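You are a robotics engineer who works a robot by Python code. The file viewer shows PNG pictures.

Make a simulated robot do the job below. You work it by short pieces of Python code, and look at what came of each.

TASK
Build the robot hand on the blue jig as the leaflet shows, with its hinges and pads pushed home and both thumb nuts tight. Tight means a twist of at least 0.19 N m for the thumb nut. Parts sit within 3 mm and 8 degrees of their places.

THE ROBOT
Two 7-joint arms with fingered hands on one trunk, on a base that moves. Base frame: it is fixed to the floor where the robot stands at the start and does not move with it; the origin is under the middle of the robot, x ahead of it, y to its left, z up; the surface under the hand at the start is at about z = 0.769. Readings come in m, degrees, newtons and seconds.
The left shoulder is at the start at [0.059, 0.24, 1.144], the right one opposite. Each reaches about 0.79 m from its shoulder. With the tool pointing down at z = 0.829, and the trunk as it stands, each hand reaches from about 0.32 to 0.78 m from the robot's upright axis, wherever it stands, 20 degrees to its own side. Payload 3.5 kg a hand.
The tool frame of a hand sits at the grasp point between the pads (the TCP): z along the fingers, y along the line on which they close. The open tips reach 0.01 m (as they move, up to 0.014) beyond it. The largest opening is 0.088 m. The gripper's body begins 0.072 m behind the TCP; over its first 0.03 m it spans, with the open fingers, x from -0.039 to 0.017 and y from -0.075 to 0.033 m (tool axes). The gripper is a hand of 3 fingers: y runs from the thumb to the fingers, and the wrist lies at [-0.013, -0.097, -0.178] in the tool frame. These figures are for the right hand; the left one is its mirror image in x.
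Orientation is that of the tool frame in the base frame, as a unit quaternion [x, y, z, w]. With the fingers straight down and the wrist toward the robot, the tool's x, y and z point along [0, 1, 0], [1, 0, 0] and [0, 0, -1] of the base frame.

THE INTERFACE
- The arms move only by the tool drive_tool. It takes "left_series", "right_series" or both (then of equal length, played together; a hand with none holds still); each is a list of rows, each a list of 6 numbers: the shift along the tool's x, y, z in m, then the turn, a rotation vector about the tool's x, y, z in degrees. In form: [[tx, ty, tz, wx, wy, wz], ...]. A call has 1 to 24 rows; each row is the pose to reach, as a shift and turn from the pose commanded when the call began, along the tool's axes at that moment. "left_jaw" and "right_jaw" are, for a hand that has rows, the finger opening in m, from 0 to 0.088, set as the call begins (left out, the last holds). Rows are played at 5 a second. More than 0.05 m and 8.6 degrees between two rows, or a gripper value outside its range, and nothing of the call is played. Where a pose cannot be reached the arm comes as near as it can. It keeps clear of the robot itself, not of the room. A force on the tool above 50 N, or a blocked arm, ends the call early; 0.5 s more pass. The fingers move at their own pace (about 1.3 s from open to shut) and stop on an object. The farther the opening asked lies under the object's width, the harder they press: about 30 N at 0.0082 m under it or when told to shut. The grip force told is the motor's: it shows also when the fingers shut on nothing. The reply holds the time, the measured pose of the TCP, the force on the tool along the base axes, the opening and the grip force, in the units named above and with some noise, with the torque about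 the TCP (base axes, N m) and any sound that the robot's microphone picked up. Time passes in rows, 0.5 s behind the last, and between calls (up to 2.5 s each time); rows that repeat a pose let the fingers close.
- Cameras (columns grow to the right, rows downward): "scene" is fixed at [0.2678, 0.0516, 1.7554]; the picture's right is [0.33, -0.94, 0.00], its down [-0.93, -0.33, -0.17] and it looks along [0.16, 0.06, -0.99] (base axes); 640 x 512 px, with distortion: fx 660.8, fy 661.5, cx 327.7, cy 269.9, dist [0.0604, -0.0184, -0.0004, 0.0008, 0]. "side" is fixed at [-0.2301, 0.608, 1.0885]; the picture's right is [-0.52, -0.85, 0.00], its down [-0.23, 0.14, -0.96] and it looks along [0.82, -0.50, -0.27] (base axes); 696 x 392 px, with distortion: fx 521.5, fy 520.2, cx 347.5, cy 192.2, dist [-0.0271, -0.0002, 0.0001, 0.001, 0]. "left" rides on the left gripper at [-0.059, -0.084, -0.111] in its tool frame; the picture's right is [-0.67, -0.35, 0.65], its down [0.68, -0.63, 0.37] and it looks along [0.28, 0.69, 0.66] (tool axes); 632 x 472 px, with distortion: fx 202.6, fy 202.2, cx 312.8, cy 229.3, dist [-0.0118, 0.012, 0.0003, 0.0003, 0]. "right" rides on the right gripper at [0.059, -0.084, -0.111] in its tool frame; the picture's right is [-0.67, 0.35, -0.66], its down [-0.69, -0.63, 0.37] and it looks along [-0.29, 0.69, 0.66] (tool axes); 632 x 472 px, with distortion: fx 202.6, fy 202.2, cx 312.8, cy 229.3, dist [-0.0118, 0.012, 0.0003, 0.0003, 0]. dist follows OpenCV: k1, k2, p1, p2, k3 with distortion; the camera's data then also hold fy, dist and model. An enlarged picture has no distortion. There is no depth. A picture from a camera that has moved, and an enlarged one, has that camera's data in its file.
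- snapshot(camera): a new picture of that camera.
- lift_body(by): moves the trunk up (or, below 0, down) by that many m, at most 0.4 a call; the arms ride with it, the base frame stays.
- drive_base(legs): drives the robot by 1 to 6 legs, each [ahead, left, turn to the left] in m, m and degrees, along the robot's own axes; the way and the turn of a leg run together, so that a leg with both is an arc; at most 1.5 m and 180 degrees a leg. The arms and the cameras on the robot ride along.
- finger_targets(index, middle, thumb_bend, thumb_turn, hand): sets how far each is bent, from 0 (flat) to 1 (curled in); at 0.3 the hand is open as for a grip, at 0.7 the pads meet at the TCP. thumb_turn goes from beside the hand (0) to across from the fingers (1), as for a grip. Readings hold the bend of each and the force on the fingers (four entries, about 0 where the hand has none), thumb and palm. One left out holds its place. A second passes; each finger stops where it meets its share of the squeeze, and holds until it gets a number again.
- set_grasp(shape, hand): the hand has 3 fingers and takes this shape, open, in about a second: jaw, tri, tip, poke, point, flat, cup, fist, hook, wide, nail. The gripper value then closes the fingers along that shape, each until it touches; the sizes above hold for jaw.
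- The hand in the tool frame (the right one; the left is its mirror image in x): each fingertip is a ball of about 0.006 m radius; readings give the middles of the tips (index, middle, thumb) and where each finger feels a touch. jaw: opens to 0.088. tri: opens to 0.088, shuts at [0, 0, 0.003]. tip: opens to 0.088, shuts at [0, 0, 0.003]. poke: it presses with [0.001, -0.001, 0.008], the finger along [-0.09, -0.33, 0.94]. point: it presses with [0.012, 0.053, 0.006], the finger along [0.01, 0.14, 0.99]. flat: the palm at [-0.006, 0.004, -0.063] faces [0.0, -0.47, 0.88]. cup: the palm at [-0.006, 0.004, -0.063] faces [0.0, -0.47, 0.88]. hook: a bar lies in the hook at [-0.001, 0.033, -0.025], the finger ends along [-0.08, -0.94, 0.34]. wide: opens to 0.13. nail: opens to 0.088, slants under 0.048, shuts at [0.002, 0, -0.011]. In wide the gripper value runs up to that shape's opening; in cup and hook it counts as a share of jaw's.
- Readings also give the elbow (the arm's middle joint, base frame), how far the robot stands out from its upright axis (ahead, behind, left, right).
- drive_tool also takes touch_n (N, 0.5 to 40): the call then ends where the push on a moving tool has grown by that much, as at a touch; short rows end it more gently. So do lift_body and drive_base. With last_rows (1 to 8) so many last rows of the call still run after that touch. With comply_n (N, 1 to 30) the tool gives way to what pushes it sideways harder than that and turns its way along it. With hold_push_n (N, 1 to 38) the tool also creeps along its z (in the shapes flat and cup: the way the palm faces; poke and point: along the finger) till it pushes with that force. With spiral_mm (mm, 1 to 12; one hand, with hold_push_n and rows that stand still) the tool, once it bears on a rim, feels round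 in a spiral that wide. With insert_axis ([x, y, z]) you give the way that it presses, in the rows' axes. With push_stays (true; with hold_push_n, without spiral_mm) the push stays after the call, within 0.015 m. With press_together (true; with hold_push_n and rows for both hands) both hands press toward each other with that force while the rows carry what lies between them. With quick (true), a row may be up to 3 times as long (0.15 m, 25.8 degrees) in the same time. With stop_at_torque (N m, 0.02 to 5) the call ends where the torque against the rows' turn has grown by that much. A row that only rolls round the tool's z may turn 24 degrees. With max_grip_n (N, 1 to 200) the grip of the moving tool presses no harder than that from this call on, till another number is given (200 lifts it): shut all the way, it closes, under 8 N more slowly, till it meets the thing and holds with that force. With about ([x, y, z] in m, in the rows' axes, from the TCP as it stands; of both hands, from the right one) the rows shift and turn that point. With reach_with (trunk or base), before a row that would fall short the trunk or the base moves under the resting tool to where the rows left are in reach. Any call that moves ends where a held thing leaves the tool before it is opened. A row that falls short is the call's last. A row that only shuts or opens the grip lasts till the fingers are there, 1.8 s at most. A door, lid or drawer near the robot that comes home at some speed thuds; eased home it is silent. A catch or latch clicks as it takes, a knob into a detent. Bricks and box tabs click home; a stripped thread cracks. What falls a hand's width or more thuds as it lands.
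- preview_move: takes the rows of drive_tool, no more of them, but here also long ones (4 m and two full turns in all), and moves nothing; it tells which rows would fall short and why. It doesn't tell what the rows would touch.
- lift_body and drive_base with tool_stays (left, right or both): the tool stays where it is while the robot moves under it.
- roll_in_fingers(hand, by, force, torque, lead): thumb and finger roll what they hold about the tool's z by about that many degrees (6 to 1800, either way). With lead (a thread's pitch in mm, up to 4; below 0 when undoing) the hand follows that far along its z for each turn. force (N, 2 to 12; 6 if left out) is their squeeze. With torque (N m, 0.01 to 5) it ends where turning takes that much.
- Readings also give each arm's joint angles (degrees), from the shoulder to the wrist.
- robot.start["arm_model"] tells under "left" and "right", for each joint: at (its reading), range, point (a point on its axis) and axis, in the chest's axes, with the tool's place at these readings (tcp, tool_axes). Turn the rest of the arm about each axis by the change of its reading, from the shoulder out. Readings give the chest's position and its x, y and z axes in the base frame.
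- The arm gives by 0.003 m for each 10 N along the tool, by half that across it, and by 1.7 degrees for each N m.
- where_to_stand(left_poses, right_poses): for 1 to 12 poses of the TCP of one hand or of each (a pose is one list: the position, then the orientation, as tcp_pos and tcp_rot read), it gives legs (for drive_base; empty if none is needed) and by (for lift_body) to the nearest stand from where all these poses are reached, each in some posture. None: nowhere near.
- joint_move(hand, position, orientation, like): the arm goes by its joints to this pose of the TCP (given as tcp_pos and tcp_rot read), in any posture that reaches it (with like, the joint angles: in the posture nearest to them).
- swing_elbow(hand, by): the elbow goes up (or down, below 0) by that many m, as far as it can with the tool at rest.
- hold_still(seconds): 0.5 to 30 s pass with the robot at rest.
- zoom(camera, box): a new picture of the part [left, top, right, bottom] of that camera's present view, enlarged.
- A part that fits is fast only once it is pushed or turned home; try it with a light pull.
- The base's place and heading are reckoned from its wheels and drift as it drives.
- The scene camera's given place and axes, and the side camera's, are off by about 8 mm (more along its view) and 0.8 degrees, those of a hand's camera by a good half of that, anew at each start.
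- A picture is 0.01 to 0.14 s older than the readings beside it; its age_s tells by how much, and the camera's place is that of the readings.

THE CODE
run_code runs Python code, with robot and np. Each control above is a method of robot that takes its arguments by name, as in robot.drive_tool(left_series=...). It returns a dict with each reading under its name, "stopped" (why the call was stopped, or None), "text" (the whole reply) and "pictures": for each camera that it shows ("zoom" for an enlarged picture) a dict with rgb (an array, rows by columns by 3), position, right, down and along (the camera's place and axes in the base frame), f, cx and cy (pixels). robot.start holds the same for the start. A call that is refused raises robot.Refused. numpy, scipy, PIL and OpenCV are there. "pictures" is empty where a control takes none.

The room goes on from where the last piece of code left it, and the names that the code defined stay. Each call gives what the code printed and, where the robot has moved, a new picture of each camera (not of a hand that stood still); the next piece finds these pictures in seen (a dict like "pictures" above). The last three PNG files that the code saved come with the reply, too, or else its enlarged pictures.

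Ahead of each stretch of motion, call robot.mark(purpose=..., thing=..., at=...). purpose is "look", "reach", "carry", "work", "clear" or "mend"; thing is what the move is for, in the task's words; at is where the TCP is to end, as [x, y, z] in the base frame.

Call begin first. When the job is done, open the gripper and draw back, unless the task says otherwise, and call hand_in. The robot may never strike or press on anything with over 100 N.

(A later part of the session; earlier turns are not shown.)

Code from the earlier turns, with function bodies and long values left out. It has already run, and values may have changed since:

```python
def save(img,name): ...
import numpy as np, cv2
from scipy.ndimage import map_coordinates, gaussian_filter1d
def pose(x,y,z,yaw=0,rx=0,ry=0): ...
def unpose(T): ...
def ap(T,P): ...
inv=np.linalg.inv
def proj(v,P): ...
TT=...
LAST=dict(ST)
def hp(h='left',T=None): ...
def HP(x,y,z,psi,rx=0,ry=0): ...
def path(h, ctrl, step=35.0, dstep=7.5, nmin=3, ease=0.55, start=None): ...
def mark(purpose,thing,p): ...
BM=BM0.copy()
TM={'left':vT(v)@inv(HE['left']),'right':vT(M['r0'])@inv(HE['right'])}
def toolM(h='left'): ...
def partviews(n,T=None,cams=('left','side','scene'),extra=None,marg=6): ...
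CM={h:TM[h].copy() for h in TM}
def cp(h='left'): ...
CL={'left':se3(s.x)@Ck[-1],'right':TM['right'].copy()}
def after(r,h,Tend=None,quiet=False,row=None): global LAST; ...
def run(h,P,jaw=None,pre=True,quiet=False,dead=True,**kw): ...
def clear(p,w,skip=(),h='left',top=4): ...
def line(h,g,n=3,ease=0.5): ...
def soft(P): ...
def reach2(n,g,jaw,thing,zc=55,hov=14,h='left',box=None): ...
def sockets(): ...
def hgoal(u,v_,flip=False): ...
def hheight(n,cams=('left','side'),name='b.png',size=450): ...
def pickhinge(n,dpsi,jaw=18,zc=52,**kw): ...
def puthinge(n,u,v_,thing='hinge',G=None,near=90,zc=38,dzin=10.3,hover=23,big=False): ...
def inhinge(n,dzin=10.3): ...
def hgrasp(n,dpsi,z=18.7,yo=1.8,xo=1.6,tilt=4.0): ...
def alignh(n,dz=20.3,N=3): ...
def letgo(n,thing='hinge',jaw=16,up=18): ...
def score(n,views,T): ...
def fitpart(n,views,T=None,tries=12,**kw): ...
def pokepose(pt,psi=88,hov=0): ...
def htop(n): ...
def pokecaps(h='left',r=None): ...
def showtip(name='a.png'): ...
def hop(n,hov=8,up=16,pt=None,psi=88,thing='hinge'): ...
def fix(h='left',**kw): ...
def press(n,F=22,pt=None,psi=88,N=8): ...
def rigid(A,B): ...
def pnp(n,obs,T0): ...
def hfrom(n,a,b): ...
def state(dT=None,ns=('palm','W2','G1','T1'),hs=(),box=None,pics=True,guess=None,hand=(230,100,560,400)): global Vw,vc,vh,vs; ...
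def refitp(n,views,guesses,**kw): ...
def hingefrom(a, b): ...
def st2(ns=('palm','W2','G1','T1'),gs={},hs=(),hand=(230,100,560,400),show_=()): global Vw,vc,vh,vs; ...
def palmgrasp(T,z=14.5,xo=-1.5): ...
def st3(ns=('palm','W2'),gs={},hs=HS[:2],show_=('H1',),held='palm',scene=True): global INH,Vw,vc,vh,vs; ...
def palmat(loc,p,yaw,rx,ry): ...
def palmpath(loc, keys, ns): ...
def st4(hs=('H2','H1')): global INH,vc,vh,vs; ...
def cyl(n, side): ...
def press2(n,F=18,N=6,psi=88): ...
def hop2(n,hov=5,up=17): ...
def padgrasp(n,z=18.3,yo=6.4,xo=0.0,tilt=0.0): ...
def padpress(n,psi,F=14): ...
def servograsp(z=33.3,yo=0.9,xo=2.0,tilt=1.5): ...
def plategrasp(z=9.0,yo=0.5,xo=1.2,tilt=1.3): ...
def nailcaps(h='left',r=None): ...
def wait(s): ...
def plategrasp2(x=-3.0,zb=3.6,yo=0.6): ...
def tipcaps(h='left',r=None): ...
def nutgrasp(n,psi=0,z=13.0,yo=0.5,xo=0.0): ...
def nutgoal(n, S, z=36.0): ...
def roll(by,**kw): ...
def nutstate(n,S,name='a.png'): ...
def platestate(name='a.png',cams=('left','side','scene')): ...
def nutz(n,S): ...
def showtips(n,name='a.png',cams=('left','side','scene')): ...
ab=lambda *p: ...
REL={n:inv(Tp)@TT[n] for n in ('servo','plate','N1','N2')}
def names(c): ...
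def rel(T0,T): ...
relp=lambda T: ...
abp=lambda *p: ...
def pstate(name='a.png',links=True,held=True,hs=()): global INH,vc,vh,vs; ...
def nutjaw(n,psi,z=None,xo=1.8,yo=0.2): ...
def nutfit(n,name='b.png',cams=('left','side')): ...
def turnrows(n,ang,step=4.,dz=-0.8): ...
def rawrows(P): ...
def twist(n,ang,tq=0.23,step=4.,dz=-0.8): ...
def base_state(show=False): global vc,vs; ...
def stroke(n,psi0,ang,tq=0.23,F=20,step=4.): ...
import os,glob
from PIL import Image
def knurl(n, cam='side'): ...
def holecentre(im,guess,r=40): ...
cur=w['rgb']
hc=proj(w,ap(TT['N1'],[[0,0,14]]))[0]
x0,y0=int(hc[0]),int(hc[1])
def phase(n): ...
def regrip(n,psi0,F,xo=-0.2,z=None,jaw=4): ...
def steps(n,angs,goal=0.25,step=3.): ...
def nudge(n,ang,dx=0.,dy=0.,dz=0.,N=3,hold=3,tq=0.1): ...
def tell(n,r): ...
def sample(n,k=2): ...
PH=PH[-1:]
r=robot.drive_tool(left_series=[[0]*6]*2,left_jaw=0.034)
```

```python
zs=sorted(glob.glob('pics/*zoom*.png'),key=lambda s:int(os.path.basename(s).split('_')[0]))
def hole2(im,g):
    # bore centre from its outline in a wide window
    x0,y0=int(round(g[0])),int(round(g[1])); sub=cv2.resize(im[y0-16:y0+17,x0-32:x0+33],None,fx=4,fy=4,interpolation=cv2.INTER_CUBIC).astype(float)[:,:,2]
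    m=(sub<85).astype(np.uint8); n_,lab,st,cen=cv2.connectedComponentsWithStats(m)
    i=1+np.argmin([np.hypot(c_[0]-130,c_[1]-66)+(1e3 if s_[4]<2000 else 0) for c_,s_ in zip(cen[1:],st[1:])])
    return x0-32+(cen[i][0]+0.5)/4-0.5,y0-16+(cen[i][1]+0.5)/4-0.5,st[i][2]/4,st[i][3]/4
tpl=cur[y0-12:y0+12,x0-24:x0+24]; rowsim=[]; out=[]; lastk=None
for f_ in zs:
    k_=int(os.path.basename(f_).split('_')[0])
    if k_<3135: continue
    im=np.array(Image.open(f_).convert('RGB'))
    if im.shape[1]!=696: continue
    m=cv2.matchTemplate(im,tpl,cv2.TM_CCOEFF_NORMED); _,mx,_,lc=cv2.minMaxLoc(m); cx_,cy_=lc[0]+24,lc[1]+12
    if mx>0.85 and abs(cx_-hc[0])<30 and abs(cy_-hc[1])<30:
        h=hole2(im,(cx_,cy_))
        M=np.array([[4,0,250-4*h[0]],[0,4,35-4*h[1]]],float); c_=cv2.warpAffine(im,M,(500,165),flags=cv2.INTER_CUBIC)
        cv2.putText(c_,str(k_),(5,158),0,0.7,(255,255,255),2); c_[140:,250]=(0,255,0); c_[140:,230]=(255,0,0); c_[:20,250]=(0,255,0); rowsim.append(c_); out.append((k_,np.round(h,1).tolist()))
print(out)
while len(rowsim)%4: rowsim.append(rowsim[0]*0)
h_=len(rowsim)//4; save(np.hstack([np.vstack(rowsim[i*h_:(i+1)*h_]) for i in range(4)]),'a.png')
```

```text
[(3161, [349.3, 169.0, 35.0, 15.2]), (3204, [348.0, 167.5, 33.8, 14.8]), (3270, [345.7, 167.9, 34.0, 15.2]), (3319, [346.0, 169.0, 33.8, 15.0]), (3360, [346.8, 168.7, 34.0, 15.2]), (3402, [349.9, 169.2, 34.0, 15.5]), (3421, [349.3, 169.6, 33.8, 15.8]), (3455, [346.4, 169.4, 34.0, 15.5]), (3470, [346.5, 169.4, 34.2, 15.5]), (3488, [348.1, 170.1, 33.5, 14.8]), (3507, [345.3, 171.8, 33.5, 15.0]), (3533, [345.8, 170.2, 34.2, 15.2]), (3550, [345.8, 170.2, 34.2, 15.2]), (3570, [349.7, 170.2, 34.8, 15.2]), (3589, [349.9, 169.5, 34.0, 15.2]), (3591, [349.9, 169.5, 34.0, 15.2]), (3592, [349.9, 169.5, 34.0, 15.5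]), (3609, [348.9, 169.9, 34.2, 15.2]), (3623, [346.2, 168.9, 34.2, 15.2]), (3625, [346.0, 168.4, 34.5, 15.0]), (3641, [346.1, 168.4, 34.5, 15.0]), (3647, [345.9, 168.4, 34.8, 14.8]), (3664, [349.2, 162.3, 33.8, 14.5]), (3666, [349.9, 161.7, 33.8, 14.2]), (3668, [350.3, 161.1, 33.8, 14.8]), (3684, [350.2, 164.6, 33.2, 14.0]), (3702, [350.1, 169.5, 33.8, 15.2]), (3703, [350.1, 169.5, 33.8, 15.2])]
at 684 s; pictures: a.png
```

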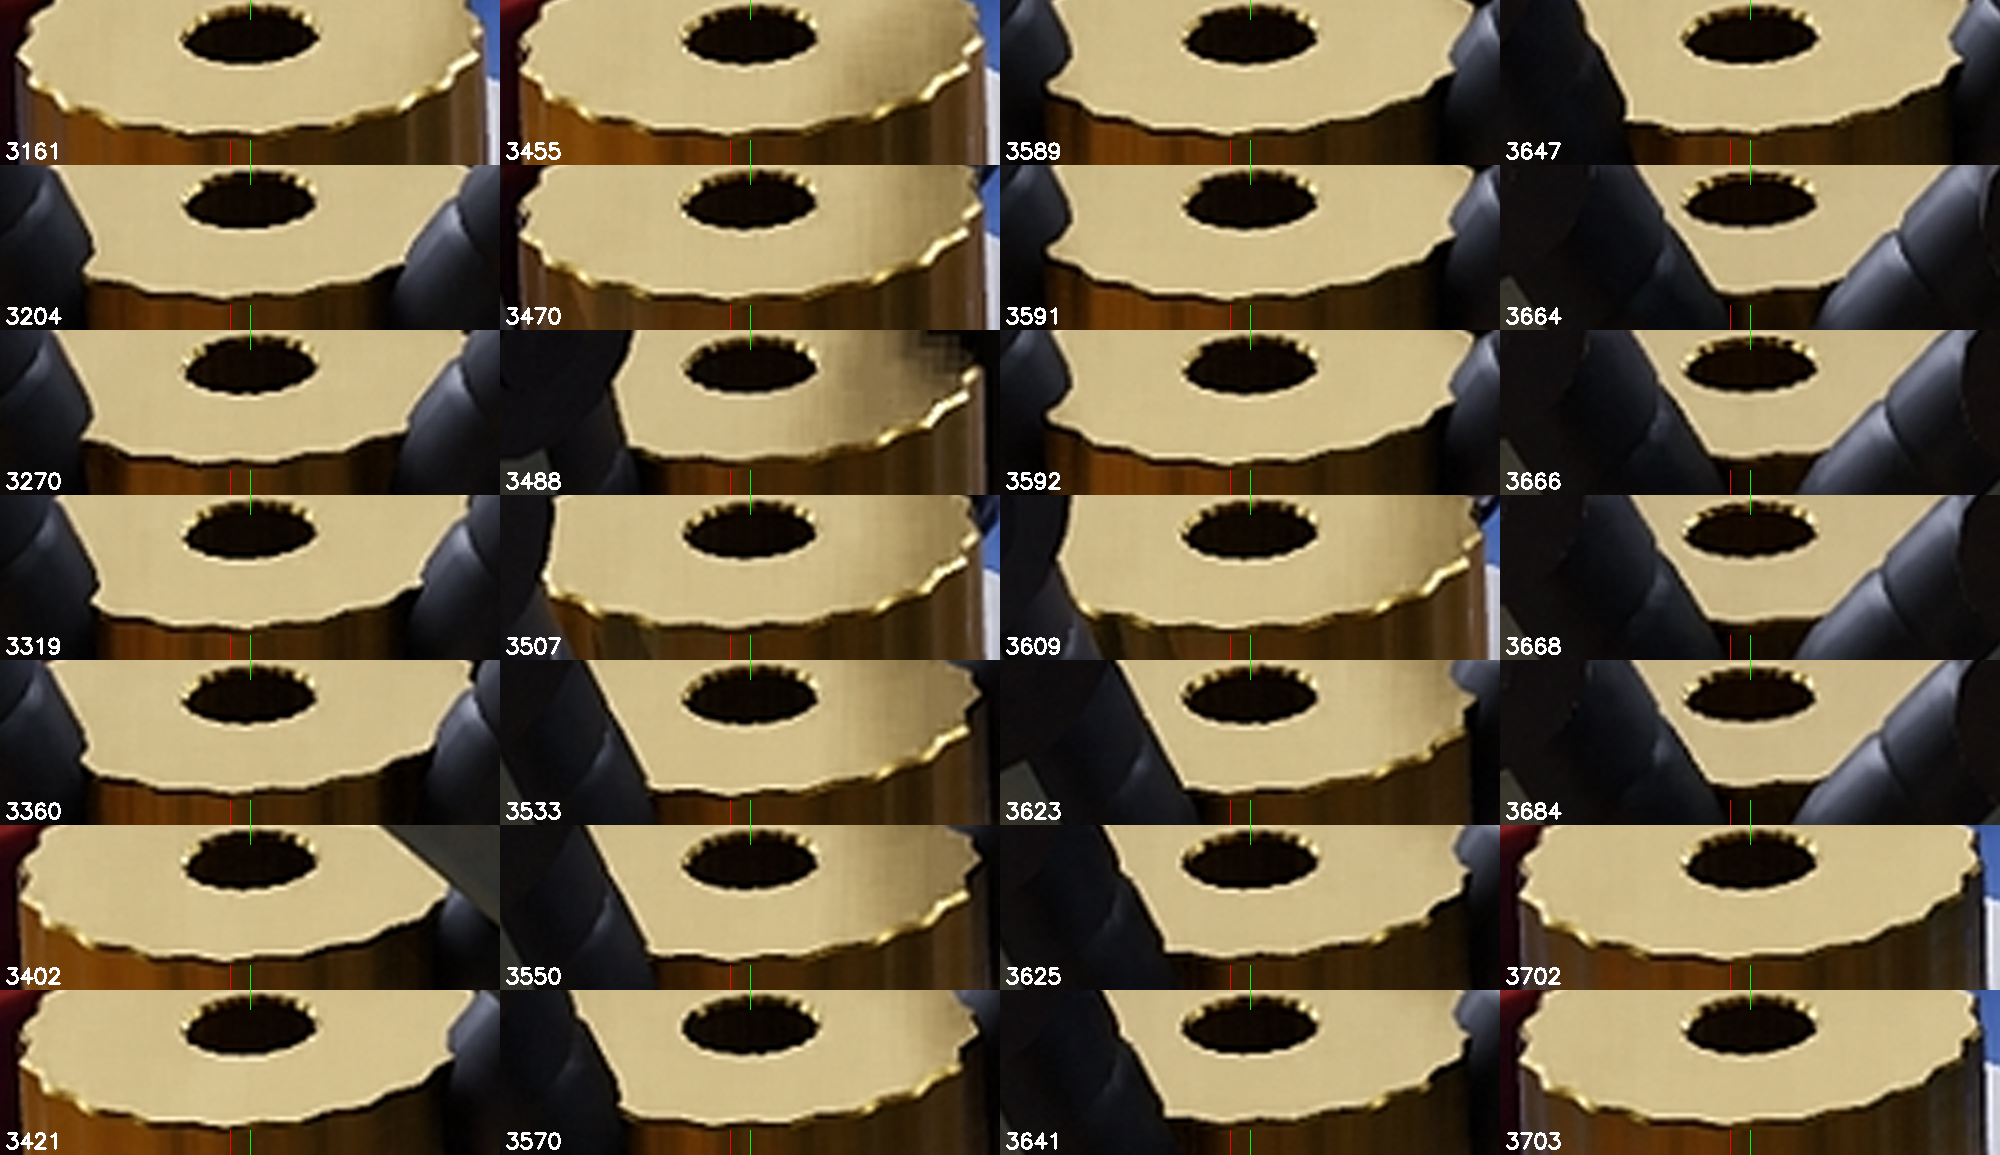

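```python
REL['N1']=inv(TT['palm'])@TT['N1']
vv=partviews('N2',cams=('left','side','scene'),marg=10); refitp('N2',vv,[(-88,40.1,z,0) for z in (27.6,28.3,29)],rngs=(6,4,2.5,2),step=0.5,prior=(2.,50.))
TT['N2']=pose(*ap(TT['palm'],[-40,0,0])[:2],28.3,0); print(unpose(TT['N2'])); REL['N2']=inv(TT['palm'])@TT['N2']
for ps in (35,30,25,20,-10,-15,-20,-25): g=nutjaw('N2',ps,z=40.2,xo=-1); print(ps,clear(g,20,skip=('N2',),top=2),clear(g,33,skip=('N2',),top=2))
c=cp('left'); g=nutjaw('N2',24,z=40.2,xo=-1.0); hv=g+[0,0,4,0,0,0]
P=soft(path('left',[np.r_[c[:2],60,c[3:]],np.r_[-88,-20,66,-14,0,0],np.r_[-88,25,66,16,0,0],np.r_[g[:2],62,g[3:]],hv],start=c,step=22))
for p in P: print(p.round(1),clear(p,34,top=2))
if min(clear(p,34,top=1)[0][0] for p in P)>2:
    mark('reach','thumb nut',g); r=run('left',P,jaw=34); base_state(); vv=nutfit('N2')
```

```text
N2 [-88.32  40.15  28.34  -1.29   0.22   0.25] [0.55 0.71 0.68]
[-88.1868  40.1183  28.3      0.       0.       0.    ]
35 [(1.7, 'plate'), (5.8, 'servo')] [(2.2, 'plate'), (5.7, 'servo')]
30 [(1.7, 'plate'), (7.2, 'servo')] [(2.5, 'plate'), (7.7, 'servo')]
25 [(1.7, 'plate'), (7.3, 'palm')] [(2.8, 'plate'), (8.4, 'H1')]
20 [(1.7, 'plate'), (7.3, 'palm')] [(3.1, 'plate'), (8.0, 'H1')]
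-10 [(1.7, 'plate'), (7.3, 'palm')] [(3.2, 'plate'), (8.0, 'H1')]
-15 [(1.7, 'plate'), (6.9, 'servo')] [(2.8, 'plate'), (7.7, 'H1')]
-20 [(1.7, 'plate'), (5.5, 'servo')] [(2.4, 'plate'), (7.1, 'servo')]
-25 [(1.8, 'plate'), (4.2, 'servo')] [(2.0, 'plate'), (5.2, 'servo')]
[-91.2 -43.3  48.2 -26.4  -0.1  -0.3] [(4.7, 'N1'), (10.5, 'plate')]
[-90.5 -37.8  59.9 -23.5  -0.   -0.2] [(10.3, 'N1'), (18.6, 'servo')]
[-89.1 -27.6  63.9 -17.9  -0.   -0.1] [(13.5, 'N1'), (20.0, 'servo')]
[-88.4 -17.1  65.3 -11.7  -0.   -0. ] [(17.5, 'N1'), (21.0, 'servo')]
[-88.1  -6.5  65.9  -4.9  -0.   -0. ] [(21.0, 'servo'), (24.5, 'N1')]
[-88.    3.9  66.    1.9   0.    0. ] [(19.9, 'servo'), (24.4, 'N2')]
[-88.   14.1  65.8   8.6   0.    0. ] [(18.0, 'N2'), (19.4, 'servo')]
[-88.1  24.1  65.3  14.9   0.    0. ] [(15.0, 'N2'), (19.7, 'servo')]
[-88.4  33.9  63.7  20.5   0.    0. ] [(14.0, 'N2'), (19.8, 'servo')]
[-88.7  40.2  53.5  23.6   0.    0. ] [(7.4, 'N2'), (14.1, 'servo')]
[-88.8  40.7  46.8  23.9   0.    0. ] [(5.1, 'N2'), (9.2, 'plate')]
[-88.8  41.   44.2  24.    0.    0. ] [(5.0, 'N2'), (6.8, 'plate')]
t 686.5 stopped: None | hand [-88.78  40.95  44.2   24.     0.     0.  ] read [-86.3  41.   46.1  24.4  -0.1   0.2] w 0.0344 grip 0.1 F [-0.4, 0.3, 0.0] Tq [0.05, -0.05, 0.0]
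  tips [[-0.0047, 0.0238, 0.003], [0.0087, 0.023, 0.0029], [0.0002, -0.0239, 0.0019]] ff [0.1, 0.0, 0.0, 0.0, 0.0, 0.0] q [12.9, 83.9, -35.6, 106.4, 110.7, -37.5, -32.9] elbow [0.0927, 0.5365, 1.1283]
  TEXT: ["left joints allow a turn about the tool's z of: [220.0, -10.0]", 'stops so far: 1, the hardest at 58 N']
palm [-88.17   0.12   3.25 -89.99   0.02   0.03] [0.88 0.92]
plate [-88.97  -0.18  23.5  -89.9   -0.1   -0.06] [0.7  0.84]
locate 3445 med 0.33 shift [-1.2   0.66  0.44] rot [ 0.05 -0.03  0.09]
  hand [-87.4   42.89  46.13  24.21  -0.01   0.2 ]  err [ 1.38  1.94  1.93  0.21 -0.01  0.2 ] chain err [ 1.38  1.94  1.93 -0.01  0.2   0.21]
N2 [-88.14  39.99  28.32   5.48  -0.45  -0.12] [0.5  0.74]
  nut in tool [-2.28 -1.83  8.31]
at 686 s; pictures: scene, left, side, b.png
```

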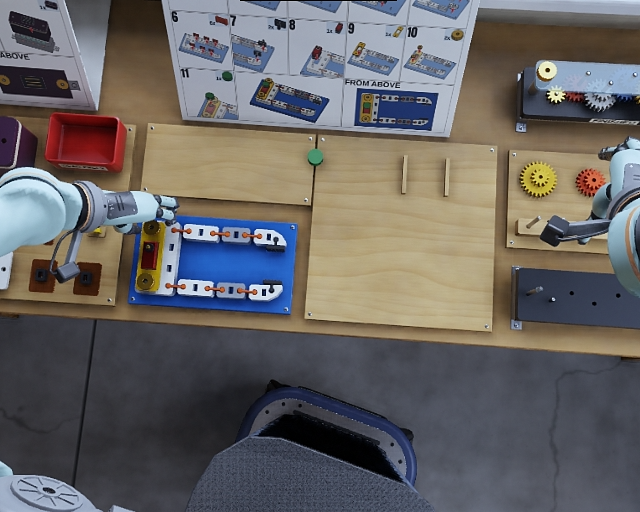

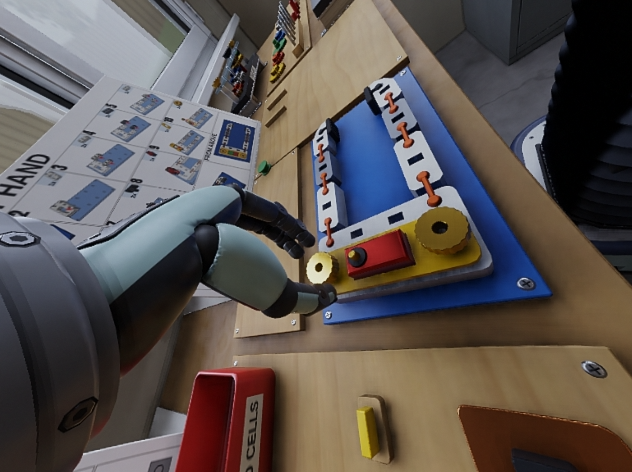

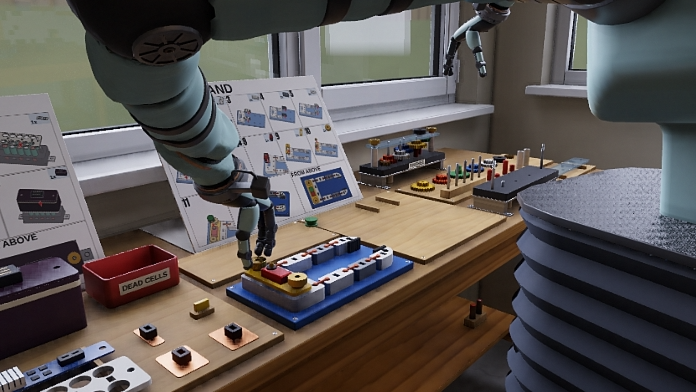

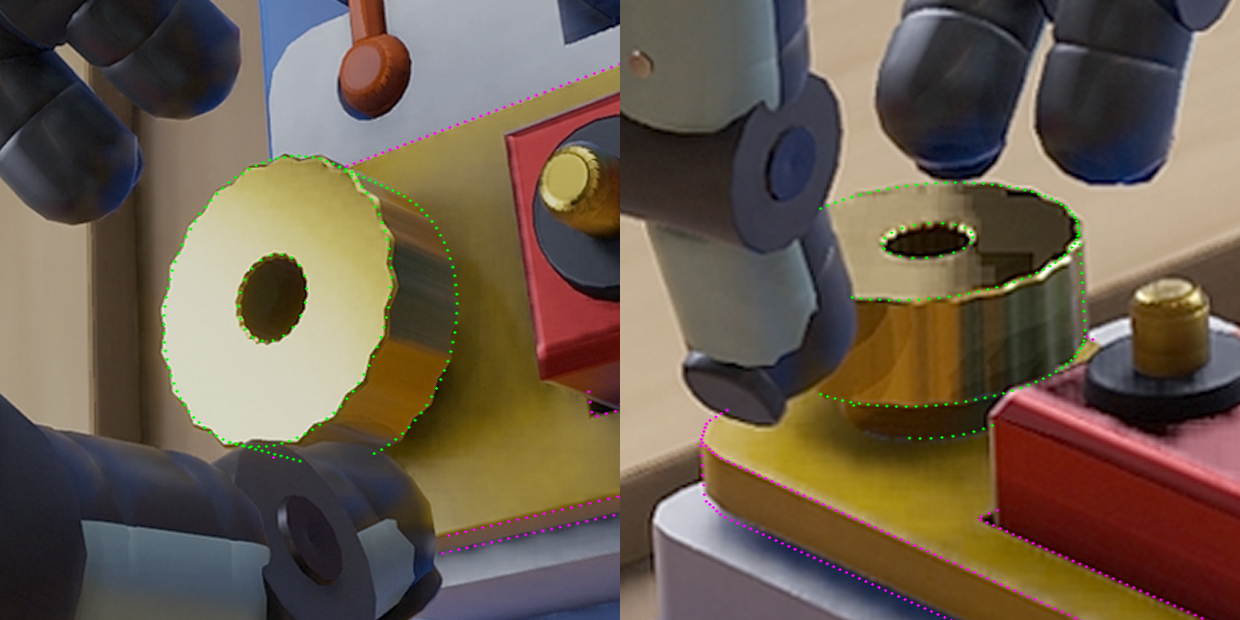

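```python
def phase(n):
    out=[]
    for cam in ('left','side'):
        w=partviews(n,cams=(cam,),marg=4)[0]; im=cv2.GaussianBlur(w['rgb'].astype(np.float32),(0,0),0.8)
        th=np.radians(np.arange(0,360,1.5)); rs=np.arange(10.0,14.0,0.08); c0=TT[n][:3,3]+[0,0,14]
        Pw=c0+np.stack([np.cos(th)[:,None]*rs,np.sin(th)[:,None]*rs,0*th[:,None]*rs],-1); uv=proj(w,Pw.reshape(-1,3)).reshape(len(th),len(rs),2)
        pr=np.stack([map_coordinates(im[:,:,k],[uv[...,1],uv[...,0]],order=1,mode='nearest') for k in range(3)],-1)
        gr=np.linalg.norm(np.diff(gaussian_filter1d(pr,1.5,axis=1),axis=1),axis=2); j=gr.argmax(1); re=rs[j]; wt=np.minimum(gr.max(1),8)*((j>1)&(j<len(rs)-4))
        A=np.c_[np.ones_like(th),np.cos(th),np.sin(th),np.cos(18*th),np.sin(18*th)]; k=np.array([np.median(re),0,0,0,0]); 
        for sg in (0.8,0.5,0.3,0.2,0.15):
            e=re-A@k; ww=wt/(1+(e/sg)**2)**2; k=np.linalg.lstsq(A*np.sqrt(ww)[:,None],re*np.sqrt(ww),rcond=None)[0]
        out.append((round(float((-np.degrees(np.arctan2(k[4],k[3]))/18)%20),1),round(float(np.hypot(k[3],k[4])),2)))
    return out
print(phase('N2'),phase('N1'))
TT['N2']=pose(-88.15,40.05,28.3,0)
g=nutjaw('N2',24,z=40.2,xo=-0.8)
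r=run('left',line('left',g,3),quiet=True); fix(); q=ap(inv(toolM()),ap(TT['N2'],[0,0,9.5])); print(q.round(2),phase('N2'))
if np.linalg.norm(q-[-0.8,0.2,2.4])<2:
    r=run('left',[g]*5,jaw=4,max_grip_n=24,quiet=True); fix(); print('nut in tool',ap(inv(toolM()),ap(TT['N2'],[0,0,9.5])).round(2)); tell('N2',r)
    r=nudge('N2',18,dz=-0.6,N=6,hold=3,tq=0.27); fix(); print('nut in tool',ap(inv(toolM()),ap(TT['N2'],[0,0,9.5])).round(2))
base_state(); vv=nutfit('N2'); print(phase('N2'))
```

```text
[(18.4, 0.1), (11.7, 0.16)] [(17.0, 0.09), (17.1, 0.09)]
locate 3956 med 0.34 shift [-0.49 -0.04  0.48] rot [0.06 0.05 0.12]
  hand [-87.36  42.22  41.09  24.15   0.05   0.25]  err [1.3  1.52 0.89 0.15 0.05 0.25] chain err [1.45 1.65 1.02 0.04 0.26 0.18]
[-1.66 -1.6   3.3 ] [(16.8, 0.08), (16.2, 0.15)]
palm [-88.16   0.12   3.24 -90.     0.01   0.03] [0.88 0.91]
plate [-88.93  -0.19  23.55 -89.91  -0.15  -0.33] [0.66 0.83]
locate 3388 med 0.34 shift [-0.46 -0.04  0.51] rot [0.06 0.05 0.13]
  hand [-87.34  42.22  41.13  24.15   0.06   0.26]  err [1.31 1.52 0.93 0.15 0.06 0.26] chain err [1.47 1.65 1.05 0.04 0.27 0.18]
N2 [-87.91  39.86  28.33   1.42  -0.85  -0.85] [0.49 0.78]
  nut in tool [-1.75 -1.55  3.3 ]
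[(16.8, 0.07), (15.3, 0.19)]
at 687 s; pictures: scene, left, side, b.png
```

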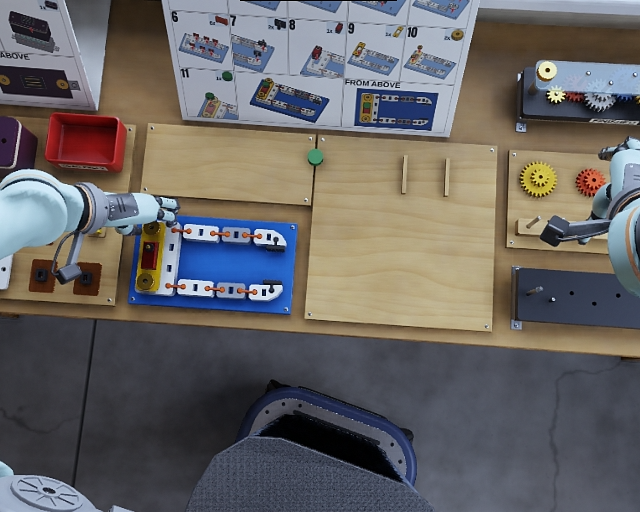

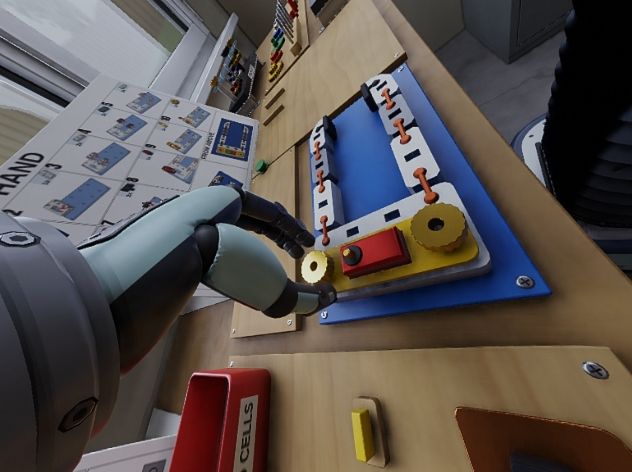

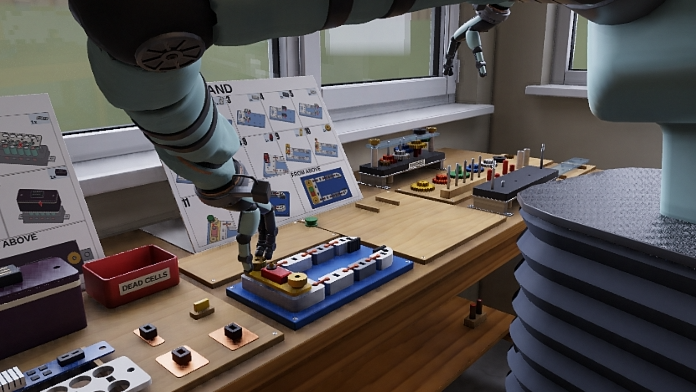

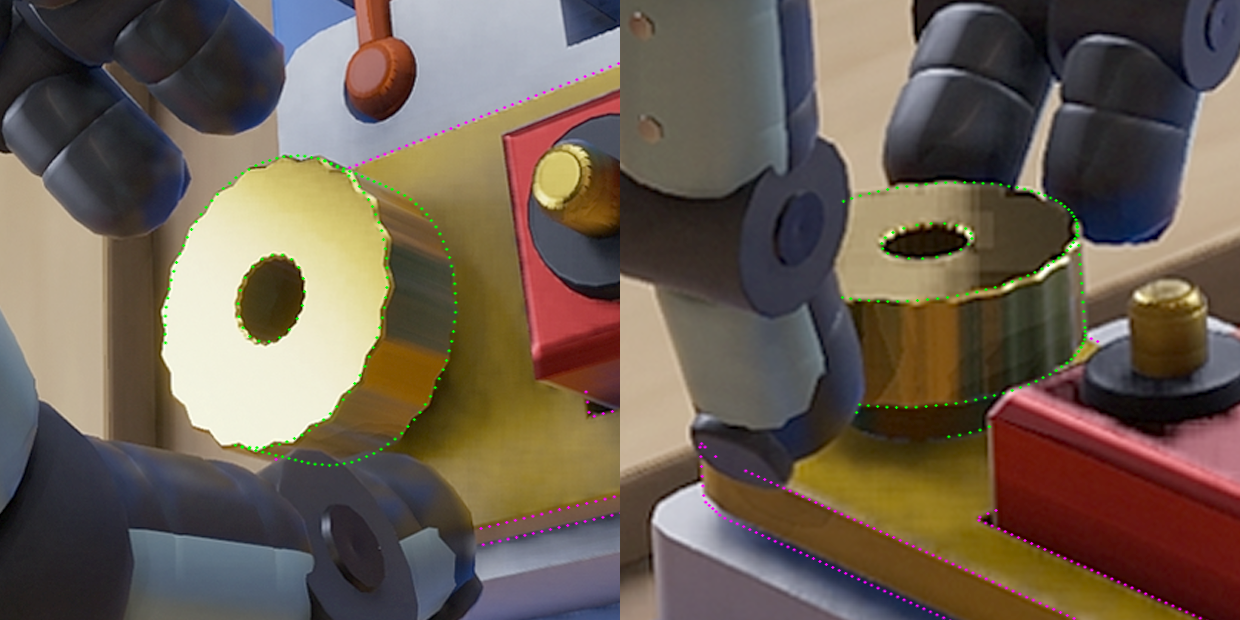

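```python
def rim(n,cam):
    w=partviews(n,cams=(cam,),marg=4)[0]; im=cv2.GaussianBlur(w['rgb'].astype(np.float32),(0,0),0.8)
    th=np.radians(np.arange(0,360,1.5)); rs=np.arange(10.0,14.0,0.08); c0=TT[n][:3,3]+[0,0,14]
    Pw=c0+np.stack([np.cos(th)[:,None]*rs,np.sin(th)[:,None]*rs,0*th[:,None]*rs],-1); uv=proj(w,Pw.reshape(-1,3)).reshape(len(th),len(rs),2)
    pr=np.stack([map_coordinates(im[:,:,k],[uv[...,1],uv[...,0]],order=1,mode='nearest') for k in range(3)],-1)
    gr=np.linalg.norm(np.diff(gaussian_filter1d(pr,1.5,axis=1),axis=1),axis=2); j=gr.argmax(1)
    return th,rs[j],np.minimum(gr.max(1),8)*((j>1)&(j<len(rs)-4))
def harm(th,re_,wt,N):
    A=np.c_[np.ones_like(th),np.cos(th),np.sin(th),np.cos(N*th),np.sin(N*th)]; k=np.array([np.median(re_),0,0,0,0])
    for sg in (0.8,0.5,0.3,0.2,0.15):
        e=re_-A@k; ww=wt/(1+(e/sg)**2)**2; k=np.linalg.lstsq(A*np.sqrt(ww)[:,None],re_*np.sqrt(ww),rcond=None)[0]
    return round(float((-np.degrees(np.arctan2(k[4],k[3]))/N)%(360/N)),1),round(float(np.hypot(k[3],k[4])),2)
d_=rim('N2','left'); am={N:harm(*d_,N) for N in range(14,26)}; print(am); NT=max(am,key=lambda N:am[N][1])
def phase(n): return [harm(*rim(n,c_),NT) for c_ in ('left','side')]
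print(NT,phase('N2'))
def here(): CM['left']=TM['left'].copy(); CL['left']=TM['left'].copy()
TT['N2']=pose(-88.05,40.0,28.3,0); here(); g=nutjaw('N2',24,z=40.3,xo=-0.8)
mark('work','thumb nut',g)
r=run('left',[g]*6,jaw=4,max_grip_n=24,quiet=True); fix(); q=ap(inv(toolM()),ap(TT['N2'],[0,0,9.5])); print('nut in tool',q.round(2)); Ft=tell('N2',r)
if abs(q[0]+0.8)<1.3 and np.linalg.norm(Ft[:2])<4:
    r=nudge('N2',18,dz=-0.6,N=6,hold=3,tq=0.27); fix(); print('nut in tool',ap(inv(toolM()),ap(TT['N2'],[0,0,9.5])).round(2))
base_state(); vv=nutfit('N2'); print(phase('N2'))
```

```text
{14: (7.3, 0.03), 15: (8.0, 0.03), 16: (9.0, 0.03), 17: (16.0, 0.04), 18: (16.8, 0.07), 19: (5.7, 0.07), 20: (10.3, 0.21), 21: (3.8, 0.19), 22: (13.8, 0.06), 23: (13.0, 0.02), 24: (11.0, 0.03), 25: (10.2, 0.06)}
20 [(10.3, 0.21), (10.8, 0.2)]
locate 3927 med 0.41 shift [-0.93 -0.03  0.07] rot [ 0.03 -0.01  0.09]
  hand [-87.94  40.59  39.81  23.7   -0.06  -0.12]  err [ 0.62 -0.06 -0.49 -0.3  -0.06 -0.12] chain err [ 0.62 -0.06 -0.49 -0.05 -0.12 -0.3 ]
nut in tool [-0.49 -0.34  2.01]
  t 688.6 psi 24 T -0.05 F tool [ 0.2  0.4 -0.2] tips [[-5.1, 12.4, 3.4], [9.8, 10.4, 3.0], [0.6, -15.4, 2.3]] ff [9.8, 2.7, 0.0, 0.0, 12.7, 0.0] phase [(9.2, 0.21), (11.0, 0.22)] None []
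  t 690.9 psi 6 T 0.12 F tool [ 3. -0. -2.] tips [[-8.4, 12.1, 3.4], [9.3, 9.9, 3.1], [-1.8, -14.3, 1.7]] ff [16.3, 14.5, 0.1, 0.1, 22.8, 0.1] phase [(9.6, 0.1), (11.2, 0.14)] None []
locate 3301 med 0.46 shift [-1.35 -0.34 -0.1 ] rot [-0.03 -0.12  0.02]
  hand [-88.71  40.48  39.46   6.14   0.06  -0.29]  err [-0.77 -0.06  0.1   0.35  0.12 -0.22] chain err [-0.51 -0.09 -0.12  0.09 -0.27  0.21]
nut in tool [-0.55  0.6   1.66]
palm [-88.07   0.28   3.2  -90.94  -0.01   0.17] [0.87 0.93]
plate [-88.84   0.01  23.47 -90.83  -0.15   0.28] [0.68 0.83]
locate 2921 med 0.32 shift [-1.33 -0.09 -0.19] rot [ 0.02 -0.09  0.04]
  hand [-88.6   40.62  39.37   6.08   0.04  -0.3 ]  err [-0.65  0.07  0.01  0.29  0.1  -0.23] chain err [-0.4   0.05 -0.21  0.07 -0.28  0.15]
N2 [-87.55  40.24  28.41   0.06  -0.1    0.13] [0.53 0.71]
  nut in tool [-0.48  1.02  1.46]
[(11.5, 0.23), (12.5, 0.25)]
at 691 s; pictures: scene, left, side, b.png
```

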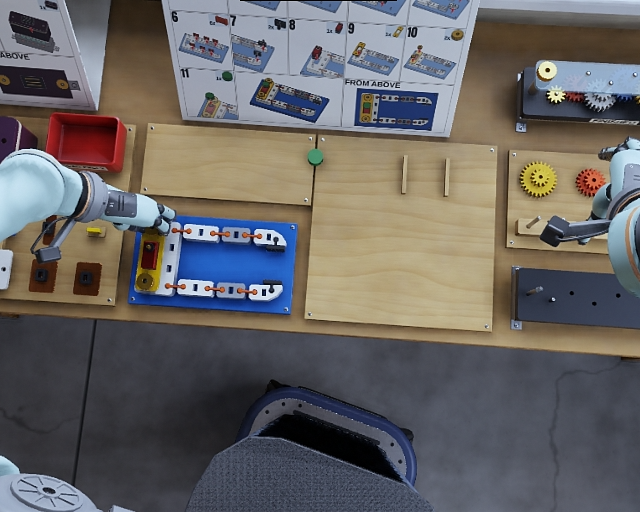

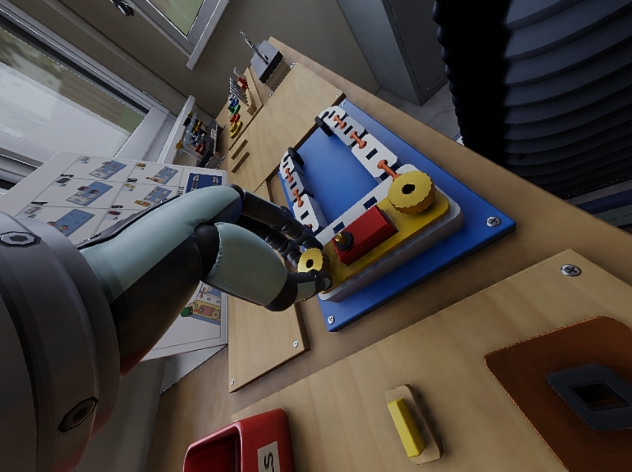

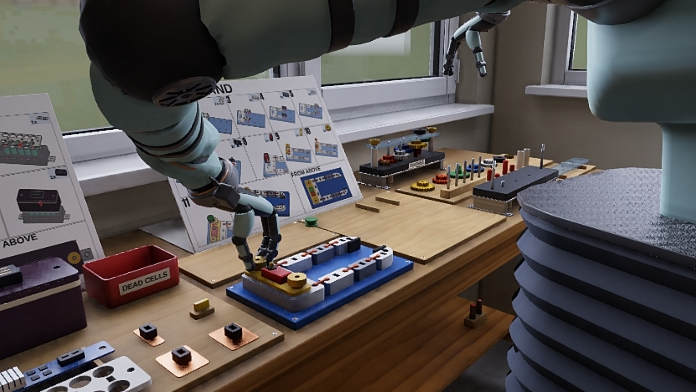

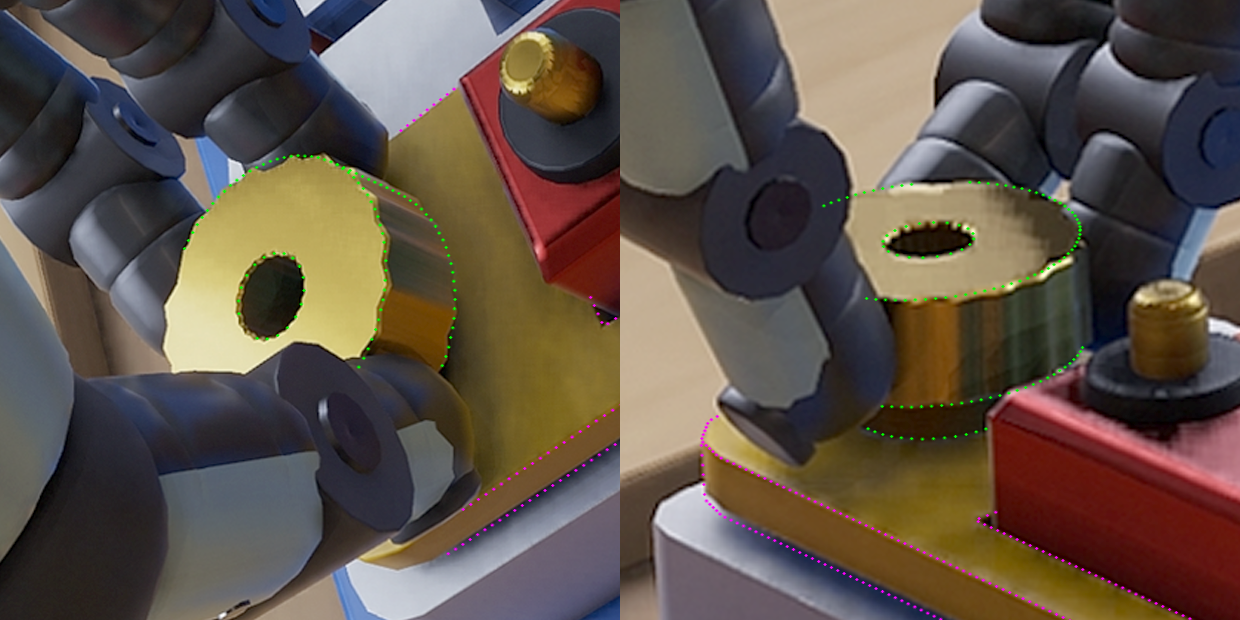

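```python
def recentre(n):
    vv=partviews(n,cams=('left','side'),marg=10); p=unpose(TT[n])
    T=fitpart(n,vv,pose(p[0],p[1],p[2],0),tries=0,quiet=True,rngs=(4,2.5,2),step=0.5,dof=3); TT[n]=pose(T[0,3],T[1,3],p[2],0)
for i in range(3):
    t0=LAST['left_wrist_torque'][2]
    r=nudge('N2',7,N=3,hold=4,tq=max(0.1,0.30-t0)); fix(); recentre('N2'); q=ap(inv(toolM()),ap(TT['N2'],[0,0,9.5])); print('    nut in tool',q.round(2),phase('N2'))
    Ft=toolM()[:3,:3].T@inv(BM)[:3,:3]@np.array(r['left_wrist_force'])
    if r['stopped'] or r['left_wrist_torque'][2]>0.245 or abs(Ft[0])>7 or r['left_fingertips'][2][0]<-0.0045 or min(r['left_fingertips'][0][1],r['left_fingertips'][1][1])<0.007: break
base_state(); vv=nutfit('N2')
```

```text
t 692.4 psi -1 T 0.11 F tool [-0.2 -1.3 -2. ] tips [[-6.3, 12.4, 4.1], [9.3, 9.9, 3.1], [-2.7, -13.8, 1.8]] ff [19.6, 17.0, 0.0, 0.0, 24.7, 0.0] phase [(10.5, 0.23), (13.2, 0.22)] None []
locate 3140 med 0.35 shift [-1.54  0.16 -0.09] rot [-0.02 -0.13  0.1 ]
  hand [-88.2   40.32  39.24  -0.59  -0.16  -0.11]  err [ 0.15 -0.41 -0.13  0.42 -0.14  0.12] chain err [ 0.04 -0.39 -0.3  -0.11 -0.04  0.45]
    nut in tool [-0.09  0.81  1.33] [(11.7, 0.23), (12.1, 0.23)]
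  t 694.8 psi -8 T 0.32 F tool [-2.7  1.3  0.2] tips [[-5.1, 12.1, 4.4], [9.8, 11.2, 3.1], [-1.1, -15.1, 1.6]] ff [18.7, 17.3, 0.0, 0.0, 26.0, 0.0] phase [(14.1, 0.23), (13.1, 0.27)] None []
locate 2791 med 0.34 shift [-1.58 -0.43  0.05] rot [-0.07 -0.19  0.14]
  hand [-88.48  40.69  39.49  -7.55   0.15  -0.35]  err [-0.25  0.15  0.21  0.17  0.29 -0.22] chain err [-0.25 -0.05  0.01  0.24 -0.29  0.42]
    nut in tool [-0.34  1.06  1.58] [(12.9, 0.23), (13.1, 0.25)]
palm [-88.07   0.47   3.22 -91.04  -0.12   0.12] [0.87 0.93]
plate [-88.85   0.23  23.5  -90.96  -0.24   0.19] [0.68 0.82]
locate 2522 med 0.31 shift [-1.59  0.09  0.17] rot [ 0.01 -0.1   0.14]
  hand [-88.46  40.92  39.5   -7.63   0.07  -0.33]  err [-0.23  0.38  0.23  0.09  0.2  -0.2 ] chain err [-0.23  0.18  0.02  0.15 -0.27  0.34]
N2 [-87.59  40.76  28.31   1.38   0.67   0.72] [0.54 0.68]
  nut in tool [-0.14  1.    1.7 ]
at 695 s; pictures: scene, left, side, b.png
```

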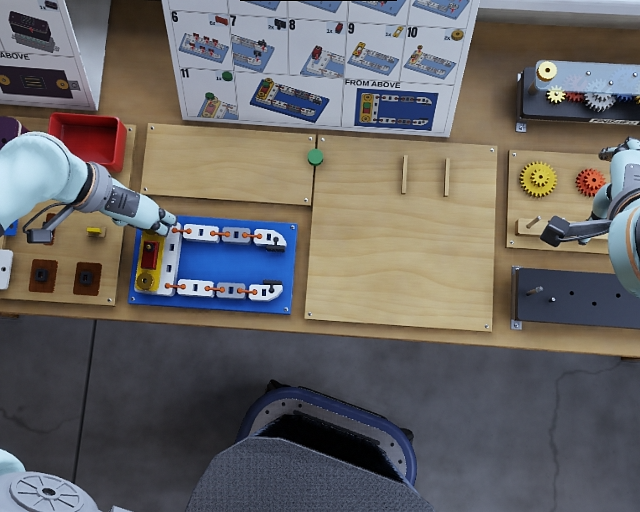

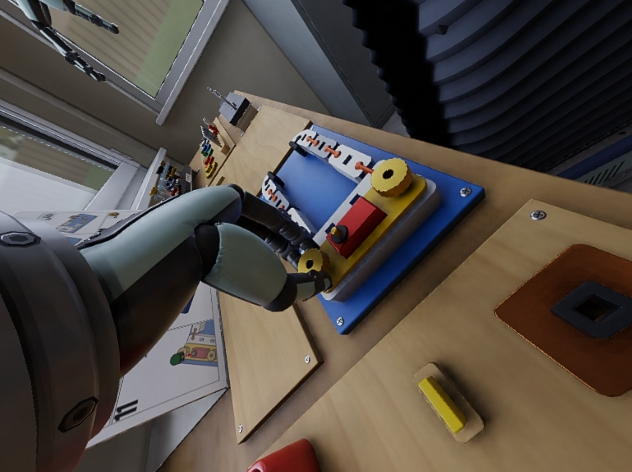

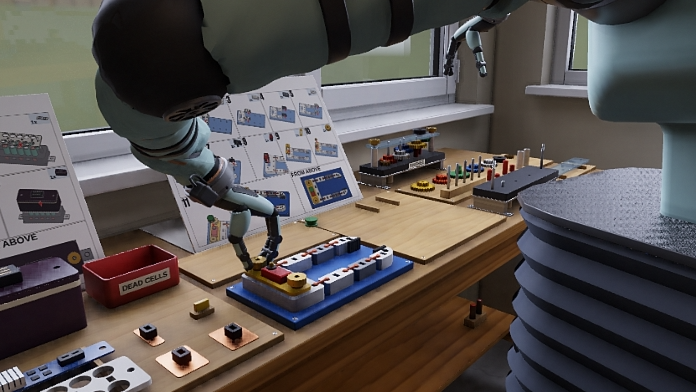

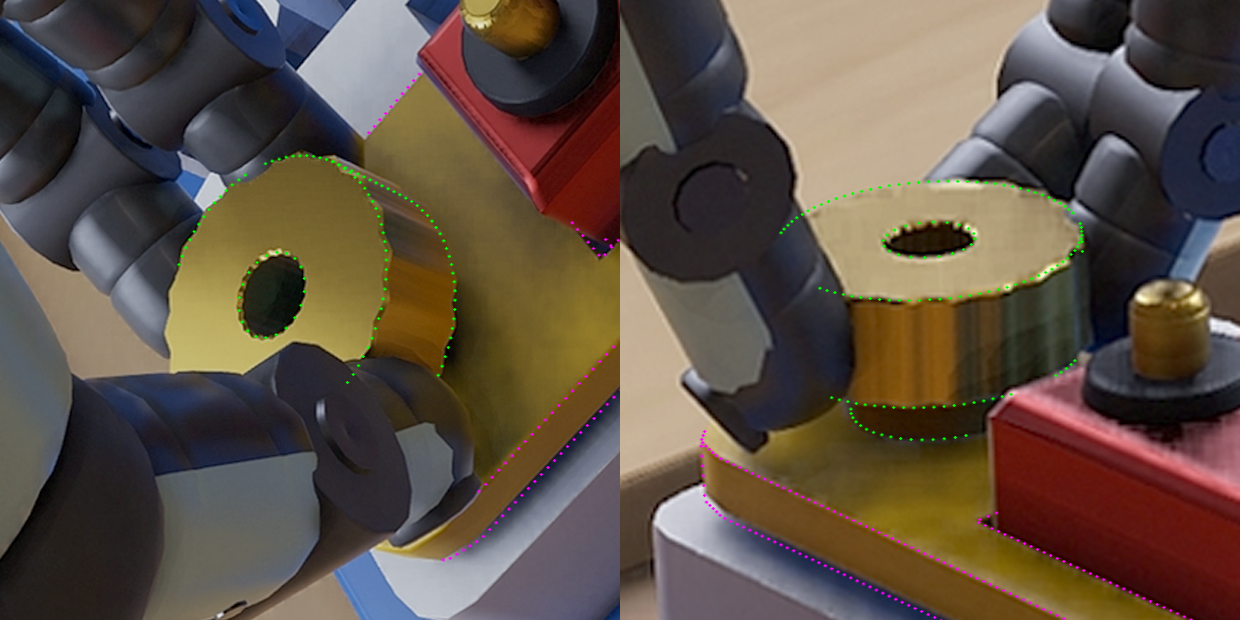

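```python
for i in range(3):
    r=robot.hold_still(seconds=0.5); after(r,'left',TM['left'].copy(),True,[0]*6); Ft=tell('N2',r)
    if abs(Ft[0])>7 or r['left_fingertips'][2][0]<-0.0045: break
base_state(); vv=nutfit('N2')
```

```text
t 695.3 psi -8 T 0.03 F tool [-2.7  2.2  0. ] tips [[-5.0, 10.9, 3.3], [8.6, 6.5, 1.3], [13.6, -4.9, -2.1]] ff [16.5, 3.3, 0.0, 0.0, 8.6, 0.0] phase [(1.8, 0.05), (8.9, 0.17)] None []
  t 695.9 psi -8 T 0.01 F tool [-2.9 13.  -0.2] tips [[-4.9, 6.3, 1.9], [8.6, 10.0, 3.0], [7.3, 5.6, -4.7]] ff [12.9, 0.1, 0.0, 0.1, 0.1, 0.1] phase [(6.4, 0.29), (3.1, 0.17)] None []
  t 696.4 psi -8 T -0.07 F tool [-0.4 13.1 -1.9] tips [[-4.7, 6.7, 3.2], [8.9, 9.6, 3.7], [7.1, 4.8, -5.1]] ff [5.4, 0.1, 0.0, 0.0, 16.0, 0.0] phase [(4.5, 0.14), (2.2, 0.16)] None []
palm [-87.98  -0.06   3.9  -89.11   0.05  -2.61] [0.89 0.86]
plate [-89.46  -0.33  23.98 -89.31  -0.3   -2.62] [0.72 0.7 ]
  chain broken [ 6.4 -0.4  2. ]
locate 2596 med 0.29 shift [-0.69  0.56  0.01] rot [ 0.03 -0.03  0.05]
  hand [-82.7   41.1   41.64  -8.26   0.09  -0.19]  err [-0.6   0.58  0.1  -0.04  0.04 -0.03] chain err [-0.6   0.58  0.1   0.04 -0.03 -0.04]
N2 [-90.25  39.87  29.06   1.04  -0.16  -1.72] [0.45 0.7 ]
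  nut in tool [-2.33 -7.59  3.05]
at 696 s; pictures: scene, left, side, b.png
```

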